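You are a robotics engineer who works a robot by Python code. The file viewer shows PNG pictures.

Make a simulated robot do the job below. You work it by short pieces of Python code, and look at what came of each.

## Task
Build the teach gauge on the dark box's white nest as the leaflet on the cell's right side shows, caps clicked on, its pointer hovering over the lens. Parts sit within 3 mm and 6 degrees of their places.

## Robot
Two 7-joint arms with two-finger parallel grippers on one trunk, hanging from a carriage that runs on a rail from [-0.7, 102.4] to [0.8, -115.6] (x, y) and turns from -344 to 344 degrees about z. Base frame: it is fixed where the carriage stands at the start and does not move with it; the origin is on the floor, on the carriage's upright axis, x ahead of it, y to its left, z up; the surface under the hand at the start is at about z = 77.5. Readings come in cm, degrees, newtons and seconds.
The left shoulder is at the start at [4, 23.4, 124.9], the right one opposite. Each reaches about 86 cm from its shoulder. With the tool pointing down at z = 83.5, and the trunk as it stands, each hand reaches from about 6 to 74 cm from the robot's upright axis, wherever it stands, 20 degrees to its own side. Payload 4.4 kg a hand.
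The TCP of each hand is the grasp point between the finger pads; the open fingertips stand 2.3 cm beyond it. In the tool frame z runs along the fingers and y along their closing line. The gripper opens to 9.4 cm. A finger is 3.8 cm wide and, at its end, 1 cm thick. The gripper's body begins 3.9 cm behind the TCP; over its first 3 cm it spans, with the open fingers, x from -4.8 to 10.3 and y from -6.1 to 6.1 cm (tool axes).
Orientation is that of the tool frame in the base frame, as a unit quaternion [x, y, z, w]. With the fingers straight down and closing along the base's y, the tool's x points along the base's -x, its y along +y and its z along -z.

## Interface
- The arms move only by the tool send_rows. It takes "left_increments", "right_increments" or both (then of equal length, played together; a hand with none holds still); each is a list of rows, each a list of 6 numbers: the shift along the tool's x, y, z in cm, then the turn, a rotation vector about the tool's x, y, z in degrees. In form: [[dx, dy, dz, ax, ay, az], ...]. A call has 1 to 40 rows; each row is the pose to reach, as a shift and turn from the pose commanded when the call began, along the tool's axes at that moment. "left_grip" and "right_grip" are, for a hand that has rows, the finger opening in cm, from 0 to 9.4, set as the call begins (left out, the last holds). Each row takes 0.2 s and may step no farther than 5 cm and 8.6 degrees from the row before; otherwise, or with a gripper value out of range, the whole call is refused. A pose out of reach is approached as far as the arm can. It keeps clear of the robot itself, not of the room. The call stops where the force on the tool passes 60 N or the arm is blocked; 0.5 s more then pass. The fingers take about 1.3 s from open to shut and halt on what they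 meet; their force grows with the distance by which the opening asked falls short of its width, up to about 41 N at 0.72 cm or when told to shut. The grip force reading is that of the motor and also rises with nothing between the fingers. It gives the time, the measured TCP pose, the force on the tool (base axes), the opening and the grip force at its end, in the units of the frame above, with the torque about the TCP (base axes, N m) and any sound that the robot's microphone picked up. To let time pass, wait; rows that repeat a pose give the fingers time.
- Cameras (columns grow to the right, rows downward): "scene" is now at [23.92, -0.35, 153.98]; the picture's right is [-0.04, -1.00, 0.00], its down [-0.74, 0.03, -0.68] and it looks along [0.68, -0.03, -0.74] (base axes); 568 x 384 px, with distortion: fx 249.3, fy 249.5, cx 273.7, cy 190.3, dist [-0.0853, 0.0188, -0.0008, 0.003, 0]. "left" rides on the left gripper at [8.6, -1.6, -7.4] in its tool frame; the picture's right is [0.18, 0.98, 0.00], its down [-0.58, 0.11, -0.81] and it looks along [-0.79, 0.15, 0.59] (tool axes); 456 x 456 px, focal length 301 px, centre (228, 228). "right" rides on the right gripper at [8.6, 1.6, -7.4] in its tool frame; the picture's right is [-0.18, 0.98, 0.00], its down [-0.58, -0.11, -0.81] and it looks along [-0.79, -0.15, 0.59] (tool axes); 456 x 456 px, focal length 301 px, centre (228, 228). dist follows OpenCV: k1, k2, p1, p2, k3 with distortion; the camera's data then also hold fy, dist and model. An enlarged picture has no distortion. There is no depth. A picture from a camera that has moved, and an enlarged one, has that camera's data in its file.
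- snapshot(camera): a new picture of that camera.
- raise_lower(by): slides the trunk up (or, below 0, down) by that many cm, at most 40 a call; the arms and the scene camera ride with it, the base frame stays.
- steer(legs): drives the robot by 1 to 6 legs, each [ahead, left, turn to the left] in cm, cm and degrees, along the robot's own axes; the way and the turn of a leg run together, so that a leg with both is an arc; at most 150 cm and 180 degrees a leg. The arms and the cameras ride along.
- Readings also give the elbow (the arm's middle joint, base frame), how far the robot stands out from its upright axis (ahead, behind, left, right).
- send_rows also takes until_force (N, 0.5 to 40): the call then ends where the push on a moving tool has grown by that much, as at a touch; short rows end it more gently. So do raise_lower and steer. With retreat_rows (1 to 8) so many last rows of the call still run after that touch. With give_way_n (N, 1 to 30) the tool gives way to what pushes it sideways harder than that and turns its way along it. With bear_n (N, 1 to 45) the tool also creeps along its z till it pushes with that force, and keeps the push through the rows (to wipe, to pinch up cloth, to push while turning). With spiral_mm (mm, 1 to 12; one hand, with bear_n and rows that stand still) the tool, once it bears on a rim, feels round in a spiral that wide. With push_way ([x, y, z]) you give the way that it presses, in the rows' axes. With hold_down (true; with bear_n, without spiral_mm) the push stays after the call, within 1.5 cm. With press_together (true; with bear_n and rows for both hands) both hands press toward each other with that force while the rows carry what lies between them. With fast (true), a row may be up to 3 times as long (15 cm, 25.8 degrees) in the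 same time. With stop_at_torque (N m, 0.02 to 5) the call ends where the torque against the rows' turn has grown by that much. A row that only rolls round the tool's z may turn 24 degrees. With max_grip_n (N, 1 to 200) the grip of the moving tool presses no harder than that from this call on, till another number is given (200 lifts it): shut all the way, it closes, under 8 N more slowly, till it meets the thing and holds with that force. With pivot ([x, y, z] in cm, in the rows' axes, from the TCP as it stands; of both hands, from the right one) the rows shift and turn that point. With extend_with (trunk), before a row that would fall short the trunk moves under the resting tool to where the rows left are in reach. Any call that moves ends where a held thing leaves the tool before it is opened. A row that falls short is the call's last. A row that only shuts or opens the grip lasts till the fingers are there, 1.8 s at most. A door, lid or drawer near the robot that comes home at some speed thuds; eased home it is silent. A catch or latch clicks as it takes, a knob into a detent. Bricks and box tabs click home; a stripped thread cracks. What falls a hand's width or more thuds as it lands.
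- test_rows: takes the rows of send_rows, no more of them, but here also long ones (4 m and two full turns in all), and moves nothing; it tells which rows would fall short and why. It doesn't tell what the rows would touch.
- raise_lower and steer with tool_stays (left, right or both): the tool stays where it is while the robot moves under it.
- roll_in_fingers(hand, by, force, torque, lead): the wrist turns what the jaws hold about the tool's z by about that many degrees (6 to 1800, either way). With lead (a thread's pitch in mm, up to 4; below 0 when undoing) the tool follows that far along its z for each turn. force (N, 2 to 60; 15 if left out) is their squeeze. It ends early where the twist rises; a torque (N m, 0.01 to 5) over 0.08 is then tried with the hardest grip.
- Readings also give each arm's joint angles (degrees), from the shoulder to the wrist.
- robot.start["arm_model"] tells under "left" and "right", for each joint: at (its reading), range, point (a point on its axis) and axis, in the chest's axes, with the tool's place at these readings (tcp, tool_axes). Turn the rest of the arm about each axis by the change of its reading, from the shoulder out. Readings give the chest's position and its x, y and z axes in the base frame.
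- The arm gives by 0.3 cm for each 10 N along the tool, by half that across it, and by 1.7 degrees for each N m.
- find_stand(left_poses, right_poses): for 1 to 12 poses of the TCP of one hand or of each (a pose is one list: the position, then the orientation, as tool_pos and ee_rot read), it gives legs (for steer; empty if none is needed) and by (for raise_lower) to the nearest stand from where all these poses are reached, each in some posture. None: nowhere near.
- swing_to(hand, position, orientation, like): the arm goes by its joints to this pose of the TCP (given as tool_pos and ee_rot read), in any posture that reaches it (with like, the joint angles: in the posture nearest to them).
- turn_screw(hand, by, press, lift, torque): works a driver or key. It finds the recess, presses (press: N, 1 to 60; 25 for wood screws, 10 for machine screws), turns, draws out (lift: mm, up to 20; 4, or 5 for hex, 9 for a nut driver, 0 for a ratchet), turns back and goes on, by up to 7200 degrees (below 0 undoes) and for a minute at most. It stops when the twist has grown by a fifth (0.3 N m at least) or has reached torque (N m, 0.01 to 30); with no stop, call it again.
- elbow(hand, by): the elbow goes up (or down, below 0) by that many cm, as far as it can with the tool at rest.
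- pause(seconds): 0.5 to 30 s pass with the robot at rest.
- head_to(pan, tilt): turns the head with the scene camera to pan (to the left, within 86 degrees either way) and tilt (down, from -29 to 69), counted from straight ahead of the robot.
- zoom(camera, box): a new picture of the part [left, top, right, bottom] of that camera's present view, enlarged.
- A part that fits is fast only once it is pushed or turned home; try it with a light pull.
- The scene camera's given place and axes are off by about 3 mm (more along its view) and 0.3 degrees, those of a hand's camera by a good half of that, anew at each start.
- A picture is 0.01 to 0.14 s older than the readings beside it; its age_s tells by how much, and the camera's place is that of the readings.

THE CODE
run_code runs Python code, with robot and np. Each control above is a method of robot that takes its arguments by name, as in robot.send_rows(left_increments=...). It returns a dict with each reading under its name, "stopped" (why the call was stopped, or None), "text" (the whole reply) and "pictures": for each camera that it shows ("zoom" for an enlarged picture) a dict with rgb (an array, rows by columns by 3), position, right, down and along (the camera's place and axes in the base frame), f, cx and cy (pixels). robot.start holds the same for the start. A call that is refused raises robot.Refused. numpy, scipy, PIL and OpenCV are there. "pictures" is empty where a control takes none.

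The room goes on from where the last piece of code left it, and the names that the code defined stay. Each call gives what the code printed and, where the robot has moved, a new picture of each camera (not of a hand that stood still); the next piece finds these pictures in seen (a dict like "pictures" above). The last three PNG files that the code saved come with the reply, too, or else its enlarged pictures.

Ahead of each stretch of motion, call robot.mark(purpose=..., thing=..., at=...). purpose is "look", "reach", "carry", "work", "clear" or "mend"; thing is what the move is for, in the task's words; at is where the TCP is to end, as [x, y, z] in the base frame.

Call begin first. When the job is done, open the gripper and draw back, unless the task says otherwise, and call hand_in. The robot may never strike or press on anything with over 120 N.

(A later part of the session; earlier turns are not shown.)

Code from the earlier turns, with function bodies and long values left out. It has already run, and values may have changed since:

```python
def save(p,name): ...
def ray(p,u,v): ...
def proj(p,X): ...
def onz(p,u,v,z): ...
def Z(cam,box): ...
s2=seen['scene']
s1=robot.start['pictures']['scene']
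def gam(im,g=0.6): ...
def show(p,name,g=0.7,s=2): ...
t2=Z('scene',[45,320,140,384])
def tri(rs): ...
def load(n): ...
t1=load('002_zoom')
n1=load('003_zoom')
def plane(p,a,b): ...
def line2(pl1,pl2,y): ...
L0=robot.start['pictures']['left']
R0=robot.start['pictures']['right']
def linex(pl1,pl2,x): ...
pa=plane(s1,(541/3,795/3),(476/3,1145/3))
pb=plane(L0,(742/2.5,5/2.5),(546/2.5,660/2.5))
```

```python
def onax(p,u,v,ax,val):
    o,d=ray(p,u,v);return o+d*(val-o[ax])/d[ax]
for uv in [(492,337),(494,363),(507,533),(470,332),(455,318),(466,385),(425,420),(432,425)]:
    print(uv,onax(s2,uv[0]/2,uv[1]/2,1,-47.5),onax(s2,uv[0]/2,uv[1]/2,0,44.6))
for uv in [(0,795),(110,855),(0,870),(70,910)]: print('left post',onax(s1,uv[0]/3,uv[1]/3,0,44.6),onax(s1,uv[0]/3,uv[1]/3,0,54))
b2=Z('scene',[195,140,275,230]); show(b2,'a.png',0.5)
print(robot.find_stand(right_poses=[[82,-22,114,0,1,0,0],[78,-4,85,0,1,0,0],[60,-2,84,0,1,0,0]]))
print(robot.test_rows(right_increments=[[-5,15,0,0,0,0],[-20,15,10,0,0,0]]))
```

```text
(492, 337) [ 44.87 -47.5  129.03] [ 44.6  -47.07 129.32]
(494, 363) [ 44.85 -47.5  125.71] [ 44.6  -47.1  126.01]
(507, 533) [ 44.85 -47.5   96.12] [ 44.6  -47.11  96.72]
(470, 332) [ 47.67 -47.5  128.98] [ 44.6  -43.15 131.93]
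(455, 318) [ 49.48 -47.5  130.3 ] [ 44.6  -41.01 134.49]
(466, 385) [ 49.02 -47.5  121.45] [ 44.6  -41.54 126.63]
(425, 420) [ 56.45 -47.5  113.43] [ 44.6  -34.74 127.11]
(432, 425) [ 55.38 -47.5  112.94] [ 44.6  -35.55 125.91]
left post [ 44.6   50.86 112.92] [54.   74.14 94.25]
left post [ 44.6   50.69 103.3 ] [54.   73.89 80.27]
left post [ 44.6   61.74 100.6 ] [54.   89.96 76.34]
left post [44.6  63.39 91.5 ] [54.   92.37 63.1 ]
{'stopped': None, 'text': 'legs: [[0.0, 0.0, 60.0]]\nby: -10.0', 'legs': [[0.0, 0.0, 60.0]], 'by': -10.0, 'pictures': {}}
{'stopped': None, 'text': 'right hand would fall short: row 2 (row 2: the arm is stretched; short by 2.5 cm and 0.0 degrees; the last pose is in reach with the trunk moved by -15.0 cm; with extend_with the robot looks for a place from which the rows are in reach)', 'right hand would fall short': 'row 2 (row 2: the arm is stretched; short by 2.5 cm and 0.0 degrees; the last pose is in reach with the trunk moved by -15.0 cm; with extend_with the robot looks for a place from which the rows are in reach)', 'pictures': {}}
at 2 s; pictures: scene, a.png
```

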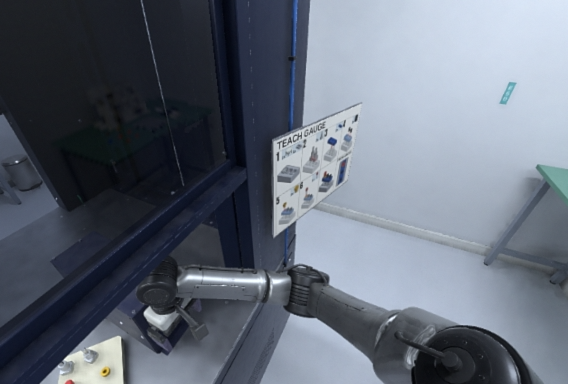

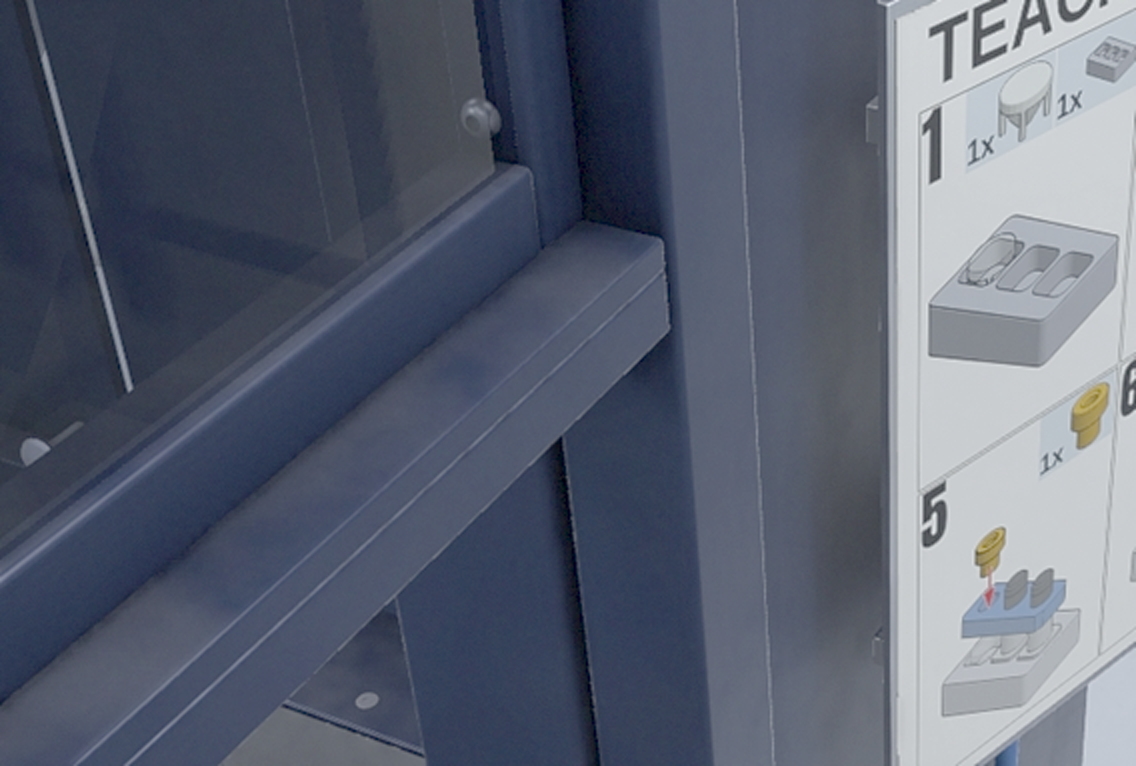

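```python
from scipy.spatial.transform import Rotation as Rot, Slerp
from scipy.optimize import least_squares
AM=robot.start['arm_model']
def rodr(a,t):
    K=np.array([[0,-a[2],a[1]],[a[2],0,-a[0]],[-a[1],a[0],0]]);return np.eye(3)+np.sin(t)*K+(1-np.cos(t))*K@K
MD={h:dict(at=np.array(AM[h]['at']),pt=np.array(AM[h]['point']),ax=np.array(AM[h]['axis'])/np.linalg.norm(AM[h]['axis'],axis=1)[:,None],rg=np.array(AM[h]['range']),tcp=np.array(AM[h]['tcp']),R=Rot.from_matrix(np.array(AM[h]['tool_axes']).T).as_matrix()) for h in AM}
def fk(q,ch,h='right'):
    m=MD[h];R=rodr([0,0,1],np.radians(ch[3]));t=np.array(ch[:3],float);P=[];A=[]
    for i in range(7):
        P.append(R@m['pt'][i]+t);A.append(R@m['ax'][i])
        Ri=rodr(m['ax'][i],np.radians(q[i]-m['at'][i]))
        t=t+R@(m['pt'][i]-Ri@m['pt'][i]);R=R@Ri
    return R@m['tcp']+t,R@m['R'],np.array(P),np.array(A)
def ori(head,tilt=0):
    return Rot.from_euler('z',head,degrees=True).as_matrix()@Rot.from_euler('y',-tilt,degrees=True).as_matrix()@np.diag([-1.,1,-1])
def ik(q,ch,p,R,h='right',it=40,elb=None):
    q=np.array(q,float);rg=MD[h]['rg']
    for k in range(it):
        x,Rc,P,A=fk(q,ch,h)
        e=np.r_[(p-x)/100,Rot.from_matrix(R@Rc.T).as_rotvec()*0.3]
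        J=np.r_[np.cross(A,x-P).T/100,A.T*0.3]
        if elb is None and np.linalg.norm(e)<1e-5:break
        free=np.ones(7,bool)
        for _ in range(3):
            Jf=J*free;Ji=Jf.T@np.linalg.inv(Jf@Jf.T+1e-5*np.eye(6));dq=Ji@e
            if elb is not None and k<it-5:
                Je=np.zeros((3,7));Je[:,:3]=np.cross(A[:3],P[3]-P[:3]).T/100
                n=np.linalg.svd(J)[2][-1];v=Je@n
                if free.all(): dq=dq+n*np.clip(v@(elb-P[3])/100/(v@v+1e-3),-.2,.2)
            dq=np.degrees(dq);dq*=min(1,15/max(abs(dq).max(),1e-9))
            bad=((q<=rg[:,0]+1e-6)&(dq<0))|((q>=rg[:,1]-1e-6)&(dq>0))
            if not (bad&free).any():break
            free&=~bad
        q=np.clip(q+dq,rg[:,0],rg[:,1])
    x,Rc,P,A=fk(q,ch,h)
    return q,np.linalg.norm(p-x)+np.degrees(np.linalg.norm(Rot.from_matrix(R@Rc.T).as_rotvec()))*.3
OB=dict(bar=([44.6,-60,125.6],[51.5,60,200]),box=([60,-33,70],[97,-18.8,101.5]),conv=([-100,5.5,60],[200,52,90]),deck=([44.3,-60,0],[140,60,79]),rpost=([44.5,-70,0],[56,-47,200]),lpost=([44.5,50.5,0],[56,65,200]))
def clear(q,ch,h='right'):
    x,R,P,A=fk(q,ch,h);S=[]
    for a,b,r in [(P[1],P[3],5.0),(P[3]-2.5*A[3],P[3]+2.5*A[3],5.2),(P[3],P[4],4.3),(P[4],P[5],4.2),(P[5]-2.5*A[5],P[5]+2.5*A[5],4.3)]:
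        for s in np.linspace(0,1,10):S.append(np.r_[a+s*(b-a),r])
    S=np.array(S);out={}
    for k,(lo,hi) in OB.items():
        out[k]=round(float((np.linalg.norm(np.maximum(np.maximum(np.array(lo)-S[:,:3],S[:,:3]-hi),0),axis=1)-S[:,3]).min()),1)
    return out
def sweep(ch,p,R):
    S=fk(MD['right']['at'],ch)[2][1];Wp=p-16.2*R[:,2];u=(Wp-S)/np.linalg.norm(Wp-S);rt=np.cross(u,[0,0,1]);rt/=np.linalg.norm(rt);up=np.cross(rt,u)
    q=np.array([60,60,-30,60,60,-90,40.]);res=[]
    for ph in (30,0,-20,-40,-60,-90):
        E=S+.55*(Wp-S)+18*(np.cos(np.radians(ph))*rt+np.sin(np.radians(ph))*up)
        q,e=ik(q,ch,p,R,elb=E);P=fk(q,ch)[2];c=clear(q,ch);k=min(c,key=c.get)
        res.append(f"{np.degrees(np.arctan2((P[3]-S)@up,(P[3]-S)@rt)):.0f}:{k}{c[k]}"+('!' if e>.1 else ''))
    return f"d={np.linalg.norm(Wp-S):.0f} "+' '.join(res)+' '+str(np.round(q))
for ch,tl in [([0,5,113,50],0),([0,5,105,55],0),([0,8,113,40],15),([0,8,105,40],15)]:
    print(ch,tl)
    for nm,p,hd in [('post1',[76,-9,86],20),('cap2',[60,-1.5,84],50),('mid',[74,-10,108],10),('near',[75.5,-22,107],0),('far',[82,-22,114.5],0)]:
        print('  ',nm,sweep(ch,np.array(p,float),ori(hd,tl)))
```

```text
[0, 5, 113, 50] 0
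   post1 d=57 16:box0.8 -0:box-1.5 -20:box-4.2 -40:box-4.2 -54:box-2.1 -54:box-2.1 [  11.   49.   26.   83.   40. -115.    6.]
   cap2 d=42 30:bar-0.3 10:box1.3 10:box1.3 10:box1.3 10:box1.3 10:box1.3 [ 127.   95. -147.  118.   78.  -74.   26.]
   mid d=55 30:bar-5.2 -0:bar-1.3 -20:bar6.2 -21:bar6.5 -21:bar6.5 -21:bar6.5 [ 170.   94. -146.   88.   85. -113.   36.]
   near d=58 30:bar-5.2 -0:bar-0.7 -20:bar6.1 -26:rpost8.0 -26:rpost8.0 -26:rpost8.0 [ 130.  100. -103.   80.   77. -115.   27.]
   far d=66 -13:bar-1.9 -13:bar-1.9 -20:bar-0.3 -24:bar0.6 -24:bar0.6 -24:bar0.6 [ 138.   83. -110.   52.   76. -115.   14.]
[0, 5, 105, 55] 0
   post1 d=55 30:box1.9 -0:box-3.0 -20:box-4.2 -35:box-4.2 -35:box-4.2 -35:box-4.2 [ 170.  115. -142.   88.   62. -113.   17.]
   cap2 d=39 30:bar1.8 0:box0.7 -20:box1.7 -31:deck1.1 -31:deck1.1 -31:deck1.1 [ 157.  122. -141.  123.   70. -115.   17.]
   mid d=56 30:bar-5.2 -0:bar2.4 -16:box5.4 -16:box5.4 -16:box5.4 -16:box5.4 [  52.  100.  -27.   85.   94. -115.   34.]
   near d=59 30:bar-4.0 -0:bar3.0 -18:box7.7 -18:box7.7 -18:box7.7 -18:box7.7 [  72.  106.  -48.   75.   88. -115.   26.]
   far d=68 30:bar-4.6 0:bar-0.7 -12:bar1.1 -12:bar1.1 -12:bar1.1 -12:bar1.1 [  -1.  107.   19.   40.   88. -115.    8.]
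[0, 8, 113, 40] 15
   post1 d=55 25:box0.8 -0:box-2.3 -20:box-4.2 -40:box-3.4 -60:box-0.7 -90:deck1.3 [  30.   25.   36.   87.    6. -111.  -20.]
   cap2 d=41 18:box3.1 -0:box3.1 -20:box4.5 -40:deck5.3 -60:deck2.5 -64:deck2.0 [   4.   28.   23.  118.   37. -115.  -13.]
   mid d=53 -2:bar-0.4 -2:bar-0.4 -20:bar6.8 -40:box4.3 -40:box4.3 -40:box4.3 [  39.   69.   -3.   93.   62. -115.   30.]
   near d=56 30:bar-4.3 -0:bar0.4 -20:rpost6.2 -23:rpost6.4 -23:rpost6.4 -23:rpost6.4 [ 170.   96. -146.   85.   73. -100.   28.]
   far d=64 2:bar-4.8 0:bar-4.3 -20:bar0.7 -40:bar5.4 -53:box5.9 -53:box5.9 [  70.   69.  -17.   60.   45. -115.    9.]
[0, 8, 105, 40] 15
   post1 d=54 14:box-1.4 -0:box-3.6 -20:box-4.2 -40:box-3.8 -60:box-1.6 -66:deck-2.5 [  27.   43.   21.   90.   32. -115.    0.]
   cap2 d=40 30:bar2.2 6:box2.8 5:box2.8 5:box2.8 5:box2.8 5:box2.8 [ 138.   91. -147.  122.   79.  -69.   23.]
   mid d=55 -2:bar3.2 -2:bar3.2 -20:box6.8 -33:box4.0 -33:box4.0 -33:box4.0 [  73.   76.  -35.   87.   73. -115.   32.]
   near d=58 -20:rpost7.2 -20:rpost7.2 -20:rpost7.2 -38:box4.1 -38:box4.1 -38:box4.1 [  46.   81.   -6.   79.   66. -115.   24.]
   far d=66 5:bar-1.4 0:bar-0.5 -20:bar3.3 -40:box6.4 -48:box5.4 -48:box5.4 [ 104.   68.  -51.   49.   52. -115.    8.]
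at 2 s; pictures: none, as the robot has not moved
```

```python
import itertools,time
m=MD['right'];LU=np.linalg.norm(m['pt'][3]-m['pt'][1]);LF=np.linalg.norm(m['pt'][5]-m['pt'][3]);print(LU,LF)
def sweep2(ch,p,R,h,phs=np.arange(-90,1,10)):
    sg=1 if h=='right' else -1
    S=np.array(ch[:3])+rodr([0,0,1],np.radians(ch[3]))@[4,-23.4*sg,0];Wp=p-16.2*R[:,2];d=np.linalg.norm(Wp-S);u=(Wp-S)/d
    if d>68.5: return None
    a=(d*d+LU*LU-LF*LF)/2/d;r=np.sqrt(LU*LU-a*a);rt=np.cross(u,[0,0,1]);rt/=np.linalg.norm(rt);up=np.cross(rt,u);out=[]
    for ph in phs:
        E=S+a*u+r*(np.cos(np.radians(ph))*rt*sg+np.sin(np.radians(ph))*up)
        if np.degrees(np.arccos((Wp-E)@R[:,2]/LF))>115:continue
        s=np.linspace(0,1,12)[:,None];Q=np.r_[S+s*(E-S),E+s*(Wp-E)];rr=np.r_[np.full(11,5),6,6,np.full(11,4.2)]
        c={k:(np.linalg.norm(np.maximum(np.maximum(np.array(lo)-Q,Q-hi),0),axis=1)-rr).min() for k,(lo,hi) in OB.items()}
        k=min(c,key=c.get);out.append((ph,k,round(float(c[k]),1)))
    return out
KP=[('post1',[76,-9,86],-35),('post2',[78.5,-4,86],-35),('cap2',[60,-1.5,84],30),('cap1',[64.7,2,84],80),('bush',[69.5,-8.5,84],0),('mid',[74,-12,108],0),('near',[75.5,-22,107],0),('far',[82,-22,114.5],0)]
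for h in ('right','left'):
  for tl in (0,15,25):
    res=[]
    for y0,zs,hd in itertools.product(range(-45,36,8),(104,110,116,122),(20,35,50,65)):
        ch=[0,y0,zs,hd if h=='right' else -hd];w=99;det=[]
        for nm,p,hh in KP:
            o=sweep2(ch,np.array(p,float),ori(hh,tl),h)
            if not o: w=-99;break
            oo=[x for x in o if x[0]<=-30] or o[:1]
            if nm=='far': oo=oo[:2]
            x=min(oo,key=lambda x:x[2]);det.append((nm,)+x);w=min(w,x[2])
        if w>-99:res.append((w,ch,min(det,key=lambda x:x[3])))
    res.sort(key=lambda x:-x[0]);print(h,tl)
    for r in res[:5]:print('   ',r)
```

```text
37.572033482365576 32.69926757589534
right 0
    (-0.7, [0, 11, 110, 65], ('post1', np.int64(-30), 'box', -0.7))
    (-0.7, [0, 11, 122, 35], ('post1', np.int64(-30), 'box', -0.7))
    (-0.8, [0, 11, 122, 50], ('post1', np.int64(-30), 'box', -0.8))
    (-1.2, [0, 11, 116, 65], ('post2', np.int64(-90), 'conv', -1.2))
    (-1.6, [0, 11, 116, 50], ('post1', np.int64(-30), 'box', -1.6))
right 15
    (1.7, [0, 11, 122, 20], ('bush', np.int64(-30), 'box', 1.7))
    (0.8, [0, 11, 122, 50], ('cap1', np.int64(-90), 'conv', 0.8))
    (0.5, [0, 11, 122, 35], ('post1', np.int64(-30), 'box', 0.5))
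    (0.3, [0, 3, 122, 20], ('post1', np.int64(-30), 'box', 0.3))
    (0.1, [0, 11, 116, 50], ('post1', np.int64(-30), 'box', 0.1))
right 25
    (2.7, [0, 11, 122, 20], ('post1', np.int64(-30), 'box', 2.7))
    (2.1, [0, 19, 122, 20], ('cap2', np.int64(-90), 'conv', 2.1))
    (2.0, [0, 11, 116, 20], ('post1', np.int64(-30), 'box', 2.0))
    (1.9, [0, 11, 122, 35], ('post1', np.int64(-30), 'box', 1.9))
    (1.4, [0, 11, 110, 20], ('post1', np.int64(-30), 'box', 1.4))
left 0
    (0.8, [0, -37, 122, -50], ('post1', np.int64(-90), 'box', 0.8))
    (0.3, [0, -45, 116, -35], ('post1', np.int64(-90), 'box', 0.3))
    (-0.4, [0, -29, 122, -65], ('cap2', np.int64(-40), 'conv', -0.4))
    (-0.6, [0, -37, 122, -35], ('cap2', np.int64(-50), 'conv', -0.6))
    (-1.0, [0, -37, 122, -65], ('post1', np.int64(-90), 'box', -1.0))
left 15
    (2.8, [0, -45, 122, -35], ('post1', np.int64(-90), 'box', 2.8))
    (1.3, [0, -37, 122, -65], ('post1', np.int64(-90), 'box', 1.3))
    (1.1, [0, -45, 122, -50], ('post1', np.int64(-90), 'box', 1.1))
    (1.0, [0, -45, 116, -50], ('post1', np.int64(-90), 'box', 1.0))
    (0.9, [0, -37, 122, -50], ('cap2', np.int64(-40), 'conv', 0.9))
left 25
    (3.5, [0, -45, 122, -35], ('cap2', np.int64(-40), 'conv', 3.5))
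    (1.5, [0, -45, 122, -50], ('far', np.int64(-90), 'box', 1.5))
    (1.2, [0, -45, 116, -50], ('far', np.int64(-70), 'box', 1.2))
    (1.2, [0, -37, 122, -65], ('far', np.int64(-70), 'box', 1.2))
    (1.0, [0, -37, 116, -65], ('cap1', np.int64(-90), 'deck', 1.0))
at 2 s; pictures: none, as the robot has not moved
```

```python
def sim(q,ch,wps,h,rest=None,gain=0,step=3.0):
    x,R,_,_=fk(q,ch,h);out=[]
    for nm,p,Rt in wps:
        p=np.array(p,float);n=int(max(np.linalg.norm(p-x)/step,np.degrees(Rot.from_matrix(Rt@R.T).magnitude())/8))+1
        sl=Slerp([0,1],Rot.from_matrix([R,Rt]));w=('',99);em=0
        for s in np.arange(1,n+1)/n:
            if rest is not None:
                xx,Rc,P,A=fk(q,ch,h);J=np.r_[np.cross(A,xx-P).T/100,A.T*0.3];nv=np.linalg.svd(J)[2][-1]
                q=np.clip(q+nv*np.clip(gain*(nv@(rest-q)),-8,8),*MD[h]['rg'].T)
            q,e=ik(q,ch,x+s*(p-x),sl(s).as_matrix(),h,it=12);c=clear(q,ch,h);k=min(c,key=c.get);em=max(em,e)
            if c[k]<w[1]:w=(k,c[k])
        x,R=p,Rt;out.append((nm,w,round(em,2),fk(q,ch,h)[2][3].round(0),q.round(0)))
    return q,out
def clear(q,ch,h='right'):
    x,R,P,A=fk(q,ch,h);s=np.linspace(0,1,10)[:,None];Q=[];rr=[]
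    for a,b,r in [(P[1],P[3],5.0),(P[3]-1*A[3],P[3]+1*A[3],5.2),(P[3],P[4],4.3),(P[4],P[5],4.2),(P[5]-1.5*A[5],P[5]+1.5*A[5],4.4)]:
        Q.append(a+s*(b-a));rr+=[r]*10
    Q=np.vstack(Q);rr=np.array(rr)
    return {k:round(float((np.linalg.norm(np.maximum(np.maximum(np.array(lo)-Q,Q-hi),0),axis=1)-rr).min()),1) for k,(lo,hi) in OB.items()}
def cyc(tl):
    w=[]
    for nm,p,hd,t,d,dh in [('post2',[78.5,-4,86],-35,tl,[78.8,-22,108],0),('post1',[76,-9,86],-35,tl,[75.5,-22,108],0),('bridge',[66.5,-3,84],55,tl,[77,-22,111],0),('cap1',[64.7,2,84],70,20,[78.8,-22,111],0),('cap2',[60,-1.5,84],0,tl,[75.5,-22,111],0),('ptr',[74,-2.5,86],0,15,[82,-22,114.5],0)]:
        w+=[('-',[p[0],min(p[1],-4),104],ori(hd/2,t)),(nm,p,ori(hd,t)),('-',[p[0],min(p[1],-4),104],ori(hd/2,t)),('nest',d,ori(dh,t))]
    return w
t0=time.time()
for ch,tl in [([0,-38,105,-50],0),([0,-40,115,-38],0),([0,-40,105,-38],15)]:
  for rest,g in [(None,0),(np.array([20,15,0,90,0,0,0.]),0.15)]:
    q,e=ik(MD['left']['at'],ch,np.array([58,-8,100.]),ori(0,tl),'left',elb=np.array([30,5,105.]))
    q,out=sim(q,ch,cyc(tl),'left',rest,g);print(ch,tl,g)
    for o in out:
        if o[0]!='-':print('  ',*o)
print(time.time()-t0)
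```

```text
[0, -38, 105, -50] 0 0
   post2 ('box', 9.0) 0.0 [ 47.   1. 107.] [ 73. 101. -84.  66.  97. -82. -20.]
   nest ('bar', 2.5) 0.0 [ 51.  -7. 117.] [  -8.  108.   14.   68.  105. -101.   33.]
   post1 ('box', 4.1) 0.0 [ 46.   1. 110.] [ 49. 105. -68.  79. 104. -74. -11.]
   nest ('bar', 5.8) 0.0 [ 50.  -4. 114.] [   4.  102.   12.   78.   99. -108.   40.]
   bridge ('bar', 4.4) 0.0 [ 38.   7. 113.] [ 62. 120. -88.  96. 102. -67.  79.]
   nest ('bar', 2.0) 0.0 [ 50.  -6. 117.] [  -4.  109.   15.   71.  104. -106.   36.]
   cap1 ('bar', 4.8) 0.0 [ 35.   8. 112.] [ 66. 124. -92. 104.  77. -70. 106.]
   nest ('bar', 2.4) 0.0 [ 53.  -7. 105.] [  68.   84.  -27.   82.   65. -115.   35.]
   cap2 ('bar', 5.1) 0.0 [ 31.  10. 109.] [ 79. 130. -96. 107.  93. -75.  27.]
   nest ('bar', 2.7) 0.0 [ 50.  -5. 116.] [   1.  107.   13.   75.  103. -108.   39.]
   ptr ('bar', 6.1) 0.0 [ 40.   6. 111.] [ 66. 116. -86.  88.  95. -59.  24.]
   nest ('bar', -0.2) 0.0 [ 50.  -8. 120.] [ -9. 113.  18.  64.  99. -94.  31.]
[0, -38, 105, -50] 0 0.15
   post2 ('bar', 8.5) 0.0 [ 47.   0. 110.] [ 43. 103. -66.  66. 108. -74. -22.]
   nest ('bar', 3.4) 0.0 [ 51.  -7. 116.] [ -10.  107.   18.   68.  103. -103.   34.]
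   post1 ('box', 4.0) 0.0 [ 46.   1. 112.] [ 41. 106. -64.  79. 107. -72. -12.]
   nest ('bar', 5.0) 0.0 [ 50.  -4. 114.] [   5.  103.    9.   78.  101. -106.   40.]
   bridge ('bar', 3.5) 0.0 [ 39.   4. 117.] [ 45. 120. -82.  96. 111. -57.  76.]
   nest ('bar', -0.3) 0.0 [ 50.  -6. 117.] [  -4.  108.   16.   71.  104. -106.   36.]
   cap1 ('bar', 3.0) 0.0 [ 38.   4. 119.] [ 41. 124. -84. 104.  87. -54. 108.]
   nest ('bar', -2.5) 0.0 [ 49.  -3. 114.] [ 13. 103.   7.  82.  87. -96.  40.]
   cap2 ('bar', 3.3) 0.0 [ 34.   7. 118.] [ 52. 129. -90. 107. 106. -56.  24.]
   nest ('bar', -1.8) 0.0 [ 49.  -5. 117.] [   2.  107.   11.   75.  104. -107.   38.]
   ptr ('bar', 5.6) 0.0 [ 40.   5. 114.] [ 52. 117. -81.  88. 102. -52.  22.]
   nest ('bar', 0.3) 0.0 [ 50.  -8. 119.] [-10. 112.  21.  64.  97. -95.  31.]
[0, -40, 115, -38] 0 0
   post2 ('bar', 1.1) 0.0 [ 49.  -3. 115.] [ 103.   76. -139.   53.  116.  -64.  -27.]
   nest ('bar', -4.4) 0.0 [ 50.  -7. 124.] [ 128.   66. -133.   67.  106.  -89.   33.]
   post1 ('bar', 1.8) 0.0 [ 47.  -1. 116.] [ 112.   78. -143.   68.  107.  -63.  -14.]
   nest ('bar', -3.8) 0.0 [ 48.  -4. 123.] [ 134.   71. -135.   77.  103.  -90.   39.]
   bridge ('conv', 4.8) 0.0 [ 35.   6. 101.] [ 151.  116. -147.   87.   68.  -91.   76.]
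   nest ('bar', -5.2) 0.0 [ 49.  -6. 125.] [ 135.   67. -136.   71.  106.  -92.   35.]
   cap1 ('conv', -0.7) 0.0 [31.  5. 95.] [ 154.  127. -140.   95.   37.  -99.   86.]
   nest ('bar', -5.2) 0.0 [ 47.  -3. 125.] [ 145.   71. -144.   83.   91.  -76.   43.]
   cap2 ('bar', 6.8) 0.0 [ 29.  10. 103.] [ 129.  120. -132.   99.   71.  -87.   25.]
   nest ('bar', -2.4) 0.0 [ 49.  -4. 122.] [ 125.   72. -117.   76.   98.  -99.   39.]
   ptr ('bar', 7.7) 0.0 [ 40.   6. 112.] [ 122.   97. -139.   79.   83.  -58.   24.]
   nest ('bar', -4.2) 0.0 [ 50.  -7. 124.] [ 125.   68. -117.   66.   91.  -88.   34.]
[0, -40, 115, -38] 0 0.15
   post2 ('bar', 4.6) 0.0 [ 46.  -1. 108.] [ 40.  77. -46.  53.  85. -80. -24.]
   nest ('bar', 8.1) 0.0 [ 52.  -9. 111.] [  71.   65.  -41.   67.   69. -115.   32.]
   post1 ('box', 4.0) 0.0 [ 44.  -2. 100.] [ 16.  63.   3.  68.  59. -97. -18.]
   nest ('bar', 8.3) 0.0 [ 50.  -6. 111.] [  66.   70.  -39.   77.   75. -115.   38.]
   bridge ('bar', -2.5) 0.0 [ 41.   5. 119.] [ 19.  99. -57.  87. 103. -54.  79.]
   nest ('bar', -3.3) 0.0 [ 51.  -7. 114.] [  81.   69.  -54.   71.   77. -115.   36.]
   cap1 ('bar', -2.9) 0.0 [ 40.   6. 121.] [ 19. 103. -63.  95.  78. -53. 115.]
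   nest ('bar', -4.3) 0.0 [ 51.  -8. 108.] [  55.   64.  -16.   83.   52. -111.   32.]
   cap2 ('conv', -2.4) 0.0 [29.  4. 93.] [ -26.   47.   48.   99.   53. -107.   15.]
   nest ('bar', -5.2) 0.0 [ 47.  -5. 128.] [-33. 116.  26.  76. 113. -86.  36.]
   ptr ('conv', 2.2) 0.0 [38. -2. 93.] [  0.  51.  36.  79.  40. -95.   5.]
   nest ('box', 7.7) 0.0 [ 53. -12. 111.] [  72.   59.  -25.   66.   47. -115.   23.]
[0, -40, 105, -38] 15 0
   post2 ('conv', 8.4) 0.0 [ 43.   4. 105.] [ 82.  90. -88.  67.  98. -70. -21.]
   nest ('bar', 10.3) 0.0 [ 50.  -6. 109.] [ 100.   71.  -71.   73.   75. -106.   36.]
   post1 ('box', 6.4) 0.0 [ 42.   5. 105.] [ 82.  92. -88.  80.  94. -69. -10.]
   nest ('bar', 9.6) 0.0 [ 49.  -4. 108.] [  99.   75.  -70.   82.   77. -108.   41.]
   bridge ('box', 6.8) 0.0 [ 36.   9. 105.] [ 87. 104. -97. 100.  74. -81.  91.]
   nest ('bar', 6.7) 0.0 [ 50.  -6. 109.] [ 101.   70.  -67.   75.   74. -111.   37.]
   cap1 ('conv', 7.4) 0.0 [ 33.  10. 105.] [ 88. 108. -98. 100.  69. -84. 103.]
   nest ('bar', 5.9) 0.0 [ 50.  -6. 109.] [ 100.   70.  -66.   74.   70. -107.   35.]
   cap2 ('bar', 5.3) 0.0 [ 26.  12. 103.] [  94.  119. -101.  112.   78.  -71.   33.]
   nest ('bar', 3.1) 0.0 [ 50.  -5. 108.] [  98.   72.  -63.   79.   74. -113.   39.]
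   ptr ('conv', 9.1) 0.0 [ 39.   7. 106.] [ 79.  99. -86.  83.  86. -69.  24.]
   nest ('bar', 7.9) 0.0 [ 53. -12. 112.] [ 104.   60.  -62.   54.   62. -113.   24.]
[0, -40, 105, -38] 15 0.15
   post2 ('conv', 0.7) 0.0 [43.  1. 94.] [ 10.  70.  18.  67.  66. -93. -25.]
   nest ('box', 6.8) 0.0 [ 52.  -8. 105.] [  81.   66.  -41.   73.   62. -115.   32.]
   post1 ('conv', -0.1) 0.0 [43. -0. 90.] [  8.  64.  23.  80.  61. -99. -17.]
   nest ('conv', 7.3) 0.0 [ 50.  -5. 105.] [  80.   71.  -44.   82.   69. -115.   39.]
   bridge ('bar', 4.8) 0.0 [ 38.   7. 114.] [ 30. 108. -56. 100.  86. -63.  95.]
   nest ('bar', -1.9) 0.0 [ 45.  -5. 121.] [-24. 118.  27.  75. 106. -85.  37.]
   cap1 ('conv', -5.2) 0.0 [34.  5. 87.] [ -23.   57.   49.  100.   39. -113.   82.]
   nest ('bar', 0.7) 0.0 [ 47.  -5. 119.] [-31. 115.  40.  74.  96. -86.  38.]
   cap2 ('conv', -5.2) 0.0 [28.  5. 84.] [ -28.   47.   61.  112.   54. -108.   17.]
   nest ('bar', 0.6) 0.0 [ 46.  -3. 118.] [-27. 113.  39.  79.  98. -92.  41.]
   ptr ('conv', -0.2) 0.0 [41. -1. 86.] [   7.   56.   39.   83.   41. -107.    6.]
   nest ('box', 7.0) 0.0 [ 53. -13. 111.] [ 101.   58.  -55.   54.   58. -115.   23.]
1.6518349647521973
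at 2 s; pictures: none, as the robot has not moved
```

```python
from scipy.ndimage import gaussian_filter1d
ST=dict(r); LOG=[]
def upd(r,quiet=False,h='left'):
    global ST
    ST.update({k:v for k,v in r.items() if k!='pictures'}); LOG.append(dict(ST))
    if not quiet:
        p,R=pose(h);hd=np.degrees(np.arctan2(-R[0,1],R[1,1]));tl=np.degrees(np.arcsin(-R[2,0]))
        print(f"t={ST['clock']} {h} p={p} hd={hd:.1f} tilt={tl:.1f} roll={np.degrees(np.arcsin(R[2,1])):.1f} F={ST[h+'_force']} M={ST[h+'_moment']} w={ST[h+'_width']} g={ST[h+'_finger_force']} elb={ST[h+'_elbow']} q={ST[h+'_joint angles']} stop={r['stopped']}")
        ex=[l for l in r['text'].split('\n') if l.split(':')[0] not in robot.start]
        if ex:print('   ',ex)
    return r
def pose(h='left'): return np.array(ST[h+'_tool_pos'],float),Rot.from_quat(ST[h+'_ee_rot']).as_matrix()
def chest(): return list(ST['chest position'])+[ST['robot x, y, heading'][2]]
def traj(wps,h='left',v=3.0,w=6.0,blend=2.5,n=None,start=None):
    p0,R0=start or pose(h);Ps=[p0]+[np.array(a,float) for a,b in wps];Rs=Rot.from_matrix([R0]+[b for a,b in wps])
    L=np.r_[0,np.cumsum([max(np.linalg.norm(Ps[i+1]-Ps[i]),np.degrees((Rs[i+1]*Rs[i].inv()).magnitude())*v/w,1e-3) for i in range(len(wps))])]
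    s=np.linspace(0,L[-1],401);D=np.c_[np.stack([np.interp(s,L,np.array(Ps)[:,k]) for k in range(3)],1),(Rs[0].inv()*Slerp(L,Rs)(s)).as_rotvec()]
    if len(wps)>1 and blend>0:
        E=np.r_[2*D[0]-D[:0:-1],D,2*D[-1]-D[-2::-1]];D=gaussian_filter1d(E,min(blend/L[-1]*400,95),axis=0)[400:801]
    n=n or int(min(40,max(2,np.ceil(L[-1]/v*1.25)+1)))
    t=np.linspace(0,1,401);vel=np.minimum(1,np.minimum(t,1-t)/.2+.02);c=np.cumsum(vel);c=(c-c[0])/(c[-1]-c[0])
    si=np.interp(np.arange(1,n+1)/n,t,c)*L[-1];D=np.stack([np.interp(si,s,D[:,k]) for k in range(6)],1)
    return np.c_[(D[:,:3]-p0)@R0,np.degrees(D[:,3:])].round(4).tolist()
def predict(rows,h='left'):
    p0,R0=pose(h);q=np.array(ST[h+'_joint angles']);ch=chest();w=('',99)
    for x in rows:
        q,e=ik(q,ch,p0+R0@x[:3],R0@Rot.from_rotvec(x[3:],degrees=True).as_matrix(),h,it=15);c=clear(q,ch,h);k=min(c,key=c.get)
        if c[k]<w[1]:w=(k,c[k])
    print('pred',h,fk(q,ch,h)[2][3],q.round(1),w,round(e,2));return w
print('table',onz(s2,540,165,80),'wall',onz(s2,400,237,0), 'leg',onz(s2,487,264,0))
print([onz(t2,u/2,v/2,82.7) for u,v in [(465,468),(552,497),(632,373)]])
rr=traj([([42,-24,94],ori(0,30))],'right',n=13); rl=traj([([50,23,100],ori(56,15))],'left',n=13)
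predict(rr,'right');predict(rl,'left')
print(robot.test_rows(left_increments=rl,right_increments=rr)['text'])
robot.mark(purpose='clear',thing='cell post and window bar',at=[42,-24,94])
r=robot.send_rows(left_increments=rl,right_increments=rr);upd(r);upd(r,h='right')
```

```text
Traceback (most recent call last):
  File "code16", line 2, in <module>
    ST=dict(r); LOG=[]
TypeError: cannot convert dictionary update sequence element #0 to a sequence
at 2 s; pictures: none, as the robot has not moved
```

```python
from scipy.ndimage import gaussian_filter1d
ST={k:v for k,v in robot.start.items() if k not in('pictures','arm_model')}; LOG=[]
def upd(r,quiet=False,h='left'):
    global ST
    ST.update({k:v for k,v in r.items() if k!='pictures'}); LOG.append(dict(ST))
    if not quiet:
        p,R=pose(h);hd=np.degrees(np.arctan2(-R[0,1],R[1,1]));tl=np.degrees(np.arcsin(-R[2,0]))
        print(f"t={ST['clock']} {h} p={p} hd={hd:.1f} tilt={tl:.1f} roll={np.degrees(np.arcsin(R[2,1])):.1f} F={ST[h+'_force']} M={ST[h+'_moment']} w={ST[h+'_width']} g={ST[h+'_finger_force']} elb={ST[h+'_elbow']} q={ST[h+'_joint angles']} stop={r['stopped']}")
        ex=[l for l in r['text'].split('\n') if l.split(':')[0] not in robot.start]
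        if ex:print('   ',ex)
    return r
def pose(h='left'): return np.array(ST[h+'_tool_pos'],float),Rot.from_quat(ST[h+'_ee_rot']).as_matrix()
def chest(): return list(ST['chest position'])+[ST['robot x, y, heading'][2]]
def traj(wps,h='left',v=3.0,w=6.0,blend=2.5,n=None,start=None):
    p0,R0=start or pose(h);Ps=[p0]+[np.array(a,float) for a,b in wps];Rs=Rot.from_matrix([R0]+[b for a,b in wps])
    L=np.r_[0,np.cumsum([max(np.linalg.norm(Ps[i+1]-Ps[i]),np.degrees((Rs[i+1]*Rs[i].inv()).magnitude())*v/w,1e-3) for i in range(len(wps))])]
    s=np.linspace(0,L[-1],401);D=np.c_[np.stack([np.interp(s,L,np.array(Ps)[:,k]) for k in range(3)],1),(Rs[0].inv()*Slerp(L,Rs)(s)).as_rotvec()]
    if len(wps)>1 and blend>0:
        E=np.r_[2*D[0]-D[:0:-1],D,2*D[-1]-D[-2::-1]];D=gaussian_filter1d(E,min(blend/L[-1]*400,95),axis=0)[400:801]
    n=n or int(min(40,max(2,np.ceil(L[-1]/v*1.25)+1)))
    t=np.linspace(0,1,401);vel=np.minimum(1,np.minimum(t,1-t)/.2+.02);c=np.cumsum(vel);c=(c-c[0])/(c[-1]-c[0])
    si=np.interp(np.arange(1,n+1)/n,t,c)*L[-1];D=np.stack([np.interp(si,s,D[:,k]) for k in range(6)],1)
    return np.c_[(D[:,:3]-p0)@R0,np.degrees(D[:,3:])].round(4).tolist()
def predict(rows,h='left'):
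    p0,R0=pose(h);q=np.array(ST[h+'_joint angles']);ch=chest();w=('',99)
    for x in rows:
        q,e=ik(q,ch,p0+R0@x[:3],R0@Rot.from_rotvec(x[3:],degrees=True).as_matrix(),h,it=15);c=clear(q,ch,h);k=min(c,key=c.get)
        if c[k]<w[1]:w=(k,c[k])
    print('pred',h,fk(q,ch,h)[2][3],q.round(1),w,round(e,2));return w
print('table',onz(s2,540,165,80),'wall',onz(s2,400,237,0), 'leg',onz(s2,487,264,0))
print([onz(t2,u/2,v/2,82.7) for u,v in [(465,468),(552,497),(632,373)]])
rr=traj([([42,-24,94],ori(0,30))],'right',n=13); rl=traj([([50,23,100],ori(56,15))],'left',n=13)
predict(rr,'right');predict(rl,'left')
print(robot.test_rows(left_increments=rl,right_increments=rr)['text'])
```

```text
table [ -84.29 -209.21   80.  ] wall [ -15.73 -191.95    0.  ] leg [ -82.95 -188.69    0.  ]
[array([77.13, -8.02, 82.7 ]), array([74.47, -8.58, 82.7 ]), array([ 75.36, -11.19,  82.7 ])]
pred right [ 14.48 -48.74  99.1 ] [ 17.   45.1 -36.1 132.2  25.2 -91.5  51.6] ('bar', 6.9) 0.0
pred left [ 28.75  44.44 106.06] [  49.3   37.9  -51.5  111.3   48.2 -115.   108.2] ('bar', 0.8) 0.0
every row is in reach
at 2 s; pictures: scene
```

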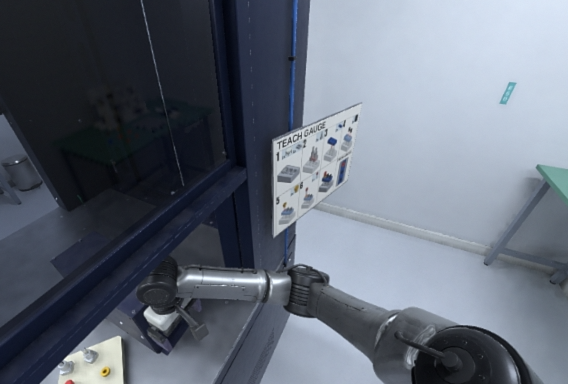

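```python
robot.mark(purpose='clear',thing='cell post and window bar',at=[42,-24,94])
r=robot.send_rows(left_increments=rl,right_increments=rr);upd(r);upd(r,h='right')
for h in ('left','right'):
    p,R=pose(h);c=r['pictures'][h];print(h,np.round(R.T@(c['position']-p),3).tolist(),[np.round(R.T@c[k],4).tolist() for k in('right','down','along')])
```

```text
t=4.6 left p=[ 50.07  23.13 100.06] hd=55.9 tilt=14.9 roll=-0.1 F=[0.0, -0.2, 0.0] M=[-0.01, 0.01, -0.03] w=9.41 g=0.1 elb=[30.21, 46.92, 112.15] q=[61.9, 43.5, -68.9, 111.3, 58.1, -104.7, 116.2] stop=None
    ["left joints allow a turn about the tool's z of: [300.0, -60.0]", "right joints allow a turn about the tool's z of: [180.0, -280.0]"]
t=4.6 right p=[ 42.12 -24.    94.05] hd=-0.1 tilt=29.9 roll=0.0 F=[0.5, -0.1, -0.2] M=[-0.01, -0.02, 0.0] w=9.39 g=0.1 elb=[15.96, -50.81, 102.02] q=[22.7, 49.7, -43.7, 131.9, 27.3, -88.4, 57.6] stop=None
    ["left joints allow a turn about the tool's z of: [300.0, -60.0]", "right joints allow a turn about the tool's z of: [180.0, -280.0]"]
Traceback (most recent call last):
  File "code18", line 4, in <module>
    p,R=pose(h);c=r['pictures'][h];print(h,np.round(R.T@(c['position']-p),3).tolist(),[np.round(R.T@c[k],4).tolist() for k in('right','down','along')])
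                  ~~~~~~~~~~~~~^^^
KeyError: 'left'
at 5 s; pictures: scene, right, left
```

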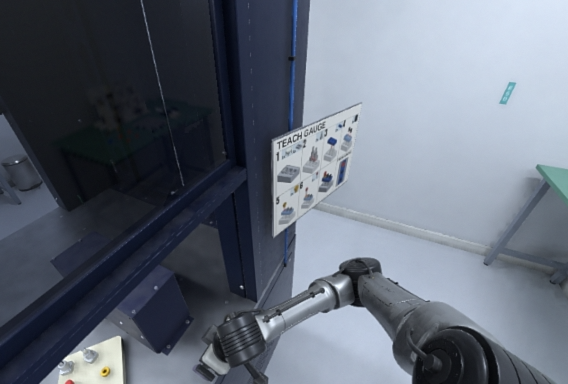

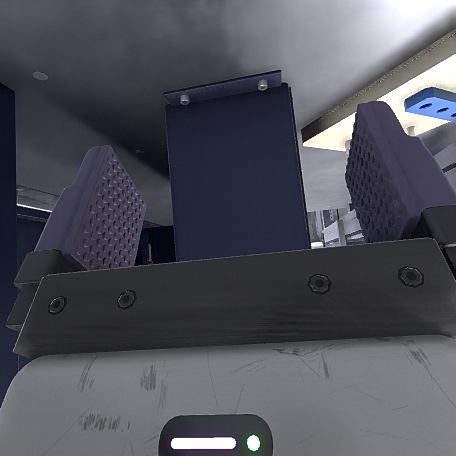

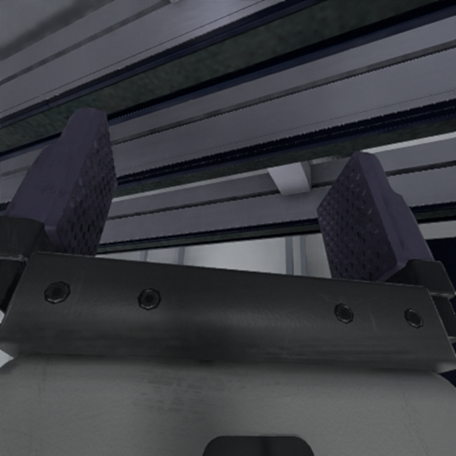

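```python
for h in ('left','right'):
    p,R=pose(h);c=seen[h];print(h,np.round(R.T@(c['position']-p),3).tolist(),[np.round(R.T@c[k],4).tolist() for k in('right','down','along')])
    c=robot.start['pictures'][h];R=ori(0);print(h,np.round(R.T@(c['position']-robot.start[h+'_tool_pos']),3).tolist(),[np.round(R.T@c[k],4).tolist() for k in('right','down','along')])
    print(fk(ST[h+'_joint angles'],chest(),h)[0],p,ST[h+'_ee_rot'])
R1=seen['right']
print('foot',tri([ray(R0,710/2.5,218/2.5),ray(R1,280.5,70)]),tri([ray(R0,405/2.5,273/2.5),ray(R1,164,93.5)]),'deck',tri([ray(R0,100/2.5,170/2.5),ray(R1,40.5,76)]))
for h in MD: MD[h]['rg']=np.array(AM[h]['range'])+np.array([10,-10])
for ch,tl in [([0,-36,105,-38],15),([0,-36,102,-40],15),([0,-32,103,-40],15),([0,-32,103,-36],20),([0,-28,103,-36],20)]:
    q,e=ik(MD['left']['at'],ch,np.array([58,-8,100.]),ori(0,tl),'left',elb=np.array([30,5,103.]))
    q,out=sim(q,ch,cyc(tl),'left');print(ch,tl)
    for o in out:
        if o[0]!='-':print('  ',*o)
```

```text
left [8.834, -1.605, -7.398] [[0.1864, 0.9825, -0.001], [-0.5822, 0.1097, -0.8057], [-0.7914, 0.1507, 0.5925]]
left [8.75, -1.77, -7.42] [[0.1846, 0.9828, -0.0011], [-0.5824, 0.1084, -0.8057], [-0.7916, 0.1494, 0.5924]]
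[50.01 23.02 99.97] [ 50.07  23.13 100.06] [-0.465, 0.876, 0.06, 0.115]
right [8.634, 1.54, -7.319] [[-0.1858, 0.9826, -0.0007], [-0.5815, -0.1105, -0.806], [-0.792, -0.1494, 0.5919]]
right [8.61, 1.53, -7.42] [[-0.1836, 0.983, 0.0006], [-0.5817, -0.1081, -0.8063], [-0.7924, -0.1484, 0.5917]]
[ 42.16 -24.11  93.97] [ 42.12 -24.    94.05] [0.001, 0.966, 0.0, 0.258]
foot (array([ 59.45, -20.03,  77.6 ]), [0.068, 0.068]) (array([ 59.39, -32.25,  77.79]), [0.02, 0.02]) deck (array([ 53.49, -41.7 ,  77.72]), [0.038, 0.038])
[0, -36, 105, -38] 15
   post2 ('conv', 8.5) 0.0 [ 44.   7. 105.] [  94.   89. -100.   72.   96.  -70.  -15.]
   nest ('bar', 8.5) 0.0 [ 51.  -3. 111.] [ 110.   68.  -87.   73.   81. -102.   41.]
   post1 ('box', 6.5) 0.0 [ 43.   7. 105.] [  95.   90. -100.   83.   92.  -70.   -4.]
   nest ('bar', 8.4) 0.0 [ 50.  -1. 110.] [ 110.   71.  -86.   82.   82. -104.   46.]
   bridge ('bar', 5.0) 0.0 [ 39.  11. 111.] [ 35. 104. -56. 103.  81. -70. 100.]
   nest ('bar', -3.9) 0.0 [ 46.  -4. 123.] [-26. 124.  25.  75. 111. -81.  40.]
   cap1 ('bar', 4.7) 0.0 [ 37.  11. 113.] [ 39. 107. -63. 103.  79. -72. 113.]
   nest ('bar', -3.2) 0.0 [ 46.  -4. 123.] [-28. 123.  28.  74. 106. -78.  40.]
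   cap2 ('bar', 4.0) 0.0 [ 31.  14. 114.] [ 51. 116. -77. 116.  84. -51.  44.]
   nest ('bar', -3.9) 0.0 [ 45.  -3. 123.] [-23. 123.  24.  79. 110. -82.  42.]
   ptr ('conv', -3.9) 0.0 [40.  7. 92.] [ -8.  68.  30.  87.  60. -95.  22.]
   nest ('bar', -4.1) 0.0 [ 48.  -9. 124.] [-38. 131.  32.  54. 115. -85.  28.]
[0, -36, 102, -40] 15
   post2 ('conv', 6.0) 0.0 [ 44.   7. 102.] [ 78.  92. -79.  73.  95. -74. -15.]
   nest ('conv', 8.8) 0.0 [ 51.  -4. 109.] [ 116.   69.  -89.   72.   81. -105.   39.]
   post1 ('conv', 5.3) 0.0 [ 43.   7. 102.] [ 103.   93. -103.   84.   90.  -75.   -4.]
   nest ('bar', 8.9) 0.0 [ 50.  -2. 109.] [ 123.   72.  -98.   81.   85. -105.   45.]
   bridge ('conv', 1.8) 9.43 [ 37.  12. 101.] [ 96. 105. -98. 104.  73. -89.  95.]
   nest ('bar', -1.0) 0.0 [ 46.  -4. 121.] [-23. 122.  26.  73. 109. -87.  39.]
   cap1 ('bar', 6.1) 0.0 [ 36.  12. 110.] [ 47. 111. -68. 104.  80. -75. 110.]
   nest ('bar', -0.7) 0.0 [ 47.  -4. 120.] [-24. 122.  27.  72. 106. -82.  39.]
   cap2 ('bar', 5.2) 0.0 [ 29.  14. 110.] [ 63. 120. -80. 117.  86. -59.  41.]
   nest ('bar', -1.5) 0.0 [ 45.  -3. 121.] [-19. 122.  23.  77. 109. -86.  41.]
   ptr ('bar', 9.1) 0.0 [ 40.   9. 108.] [ 39. 104. -53.  88.  94. -64.  30.]
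   nest ('bar', -2.2) 0.0 [ 48. -10. 122.] [-34. 131.  29.  51. 117. -88.  26.]
[0, -32, 103, -40] 15
   post2 ('conv', 6.7) 0.0 [ 45.  10. 103.] [ 82.  90. -84.  77.  93. -73.  -9.]
   nest ('conv', 9.2) 0.0 [ 52.  -3. 110.] [ 110.   65.  -84.   72.   79. -105.   43.]
   post1 ('box', 6.6) 0.0 [ 45.  10. 103.] [ 94.  90. -96.  86.  90. -73.   1.]
   nest ('bar', 9.2) 0.0 [ 51.  -0. 110.] [ 115.   69.  -90.   81.   83. -105.   49.]
   bridge ('conv', 3.3) 7.31 [ 39.  15. 101.] [ 101.  101. -105.  106.   72.  -90.  101.]
   nest ('bar', -2.5) 0.0 [ 47.  -2. 122.] [-27. 125.  29.  74. 111. -84.  42.]
   cap1 ('bar', 6.1) 0.0 [ 38.  14. 111.] [ 42. 108. -62. 107.  79. -77. 117.]
   nest ('bar', -2.1) 0.0 [ 47.  -2. 122.] [-29. 125.  30.  73. 107. -80.  43.]
   cap2 ('bar', 5.0) 0.0 [ 32.  17. 112.] [ 55. 117. -75. 120.  83. -57.  50.]
   nest ('bar', -3.0) 0.0 [ 46.  -1. 123.] [-24. 125.  26.  78. 111. -84.  45.]
   ptr ('conv', -5.2) 0.0 [42. 10. 91.] [ -9.  69.  32.  91.  61. -98.  28.]
   nest ('bar', -2.5) 0.0 [ 49.  -8. 122.] [-38. 132.  36.  52. 114. -88.  30.]
[0, -32, 103, -36] 20
   post2 ('conv', 6.6) 0.0 [ 44.  11. 103.] [ 90.  86. -93.  77.  94. -67.  -9.]
   nest ('bar', 9.7) 0.0 [ 51.  -2. 110.] [ 108.   61.  -83.   73.   77. -100.   44.]
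   post1 ('conv', 6.6) 0.0 [ 44.  11. 103.] [ 90.  86. -92.  87.  89. -67.   2.]
   nest ('bar', 9.3) 0.0 [ 51.   0. 109.] [ 108.   64.  -82.   82.   78. -103.   50.]
   bridge ('box', 6.0) 3.07 [ 40.  15. 103.] [ 93.  94. -99. 106.  69. -89. 105.]
   nest ('bar', 0.0) 2.71 [ 47.  -1. 119.] [ 141.   56. -132.   75.  100.  -86.   46.]
   cap1 ('conv', 7.6) 0.0 [ 37.  16. 107.] [ 43. 101. -57. 105.  76. -83. 116.]
   nest ('bar', -2.8) 0.0 [ 47.  -3. 122.] [-35. 130.  34.  69. 110. -79.  41.]
   cap2 ('conv', -1.8) 0.87 [29. 19. 94.] [-56.  65.  62. 121.  66. -85.  44.]
   nest ('bar', 0.3) 2.05 [ 47.   0. 119.] [-38. 122.  49.  79.  99. -87.  48.]
   ptr ('conv', 6.1) 0.0 [ 41.  13. 102.] [-36.  89.  35.  89.  80. -77.  36.]
   nest ('bar', -1.0) 0.0 [ 50.  -9. 121.] [-48. 135.  50.  46. 108. -92.  29.]
[0, -28, 103, -36] 20
   post2 ('conv', 7.9) 0.0 [ 45.  14. 104.] [ 107.   83. -113.   79.   94.  -65.   -3.]
   nest ('bar', 5.4) 0.0 [ 51.   0. 114.] [ 120.   56. -105.   71.   87.  -92.   48.]
   post1 ('box', 7.5) 0.0 [ 45.  13. 104.] [ 107.   82. -113.   88.   90.  -65.    7.]
   nest ('bar', 5.8) 0.0 [ 50.   2. 114.] [ 122.   59. -104.   80.   87.  -94.   54.]
   bridge ('box', 6.1) 0.72 [ 42.  17. 103.] [ 130.   89. -137.  107.   70.  -90.  110.]
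   nest ('bar', -0.7) 0.0 [ 48.   0. 120.] [ 138.   52. -130.   73.  101.  -85.   49.]
   cap1 ('conv', 6.5) 3.24 [ 39.  19. 104.] [ 65.  95. -73. 107.  72. -91. 120.]
   nest ('bar', -3.2) 0.0 [ 48.  -2. 123.] [-39. 134.  37.  67. 111. -78.  43.]
   cap2 ('conv', -0.2) 0.24 [32. 22. 96.] [-56.  70.  58. 123.  66. -84.  52.]
   nest ('bar', 0.6) 1.35 [ 48.   2. 119.] [-44. 126.  56.  77.  97. -88.  52.]
   ptr ('conv', 8.2) 0.0 [ 43.  16. 104.] [-48.  94.  43.  91.  82. -74.  42.]
   nest ('bar', -0.1) 0.11 [ 51.  -7. 118.] [-56. 137.  69.  44.  96. -97.  33.]
at 5 s; pictures: none, as the robot has not moved
```

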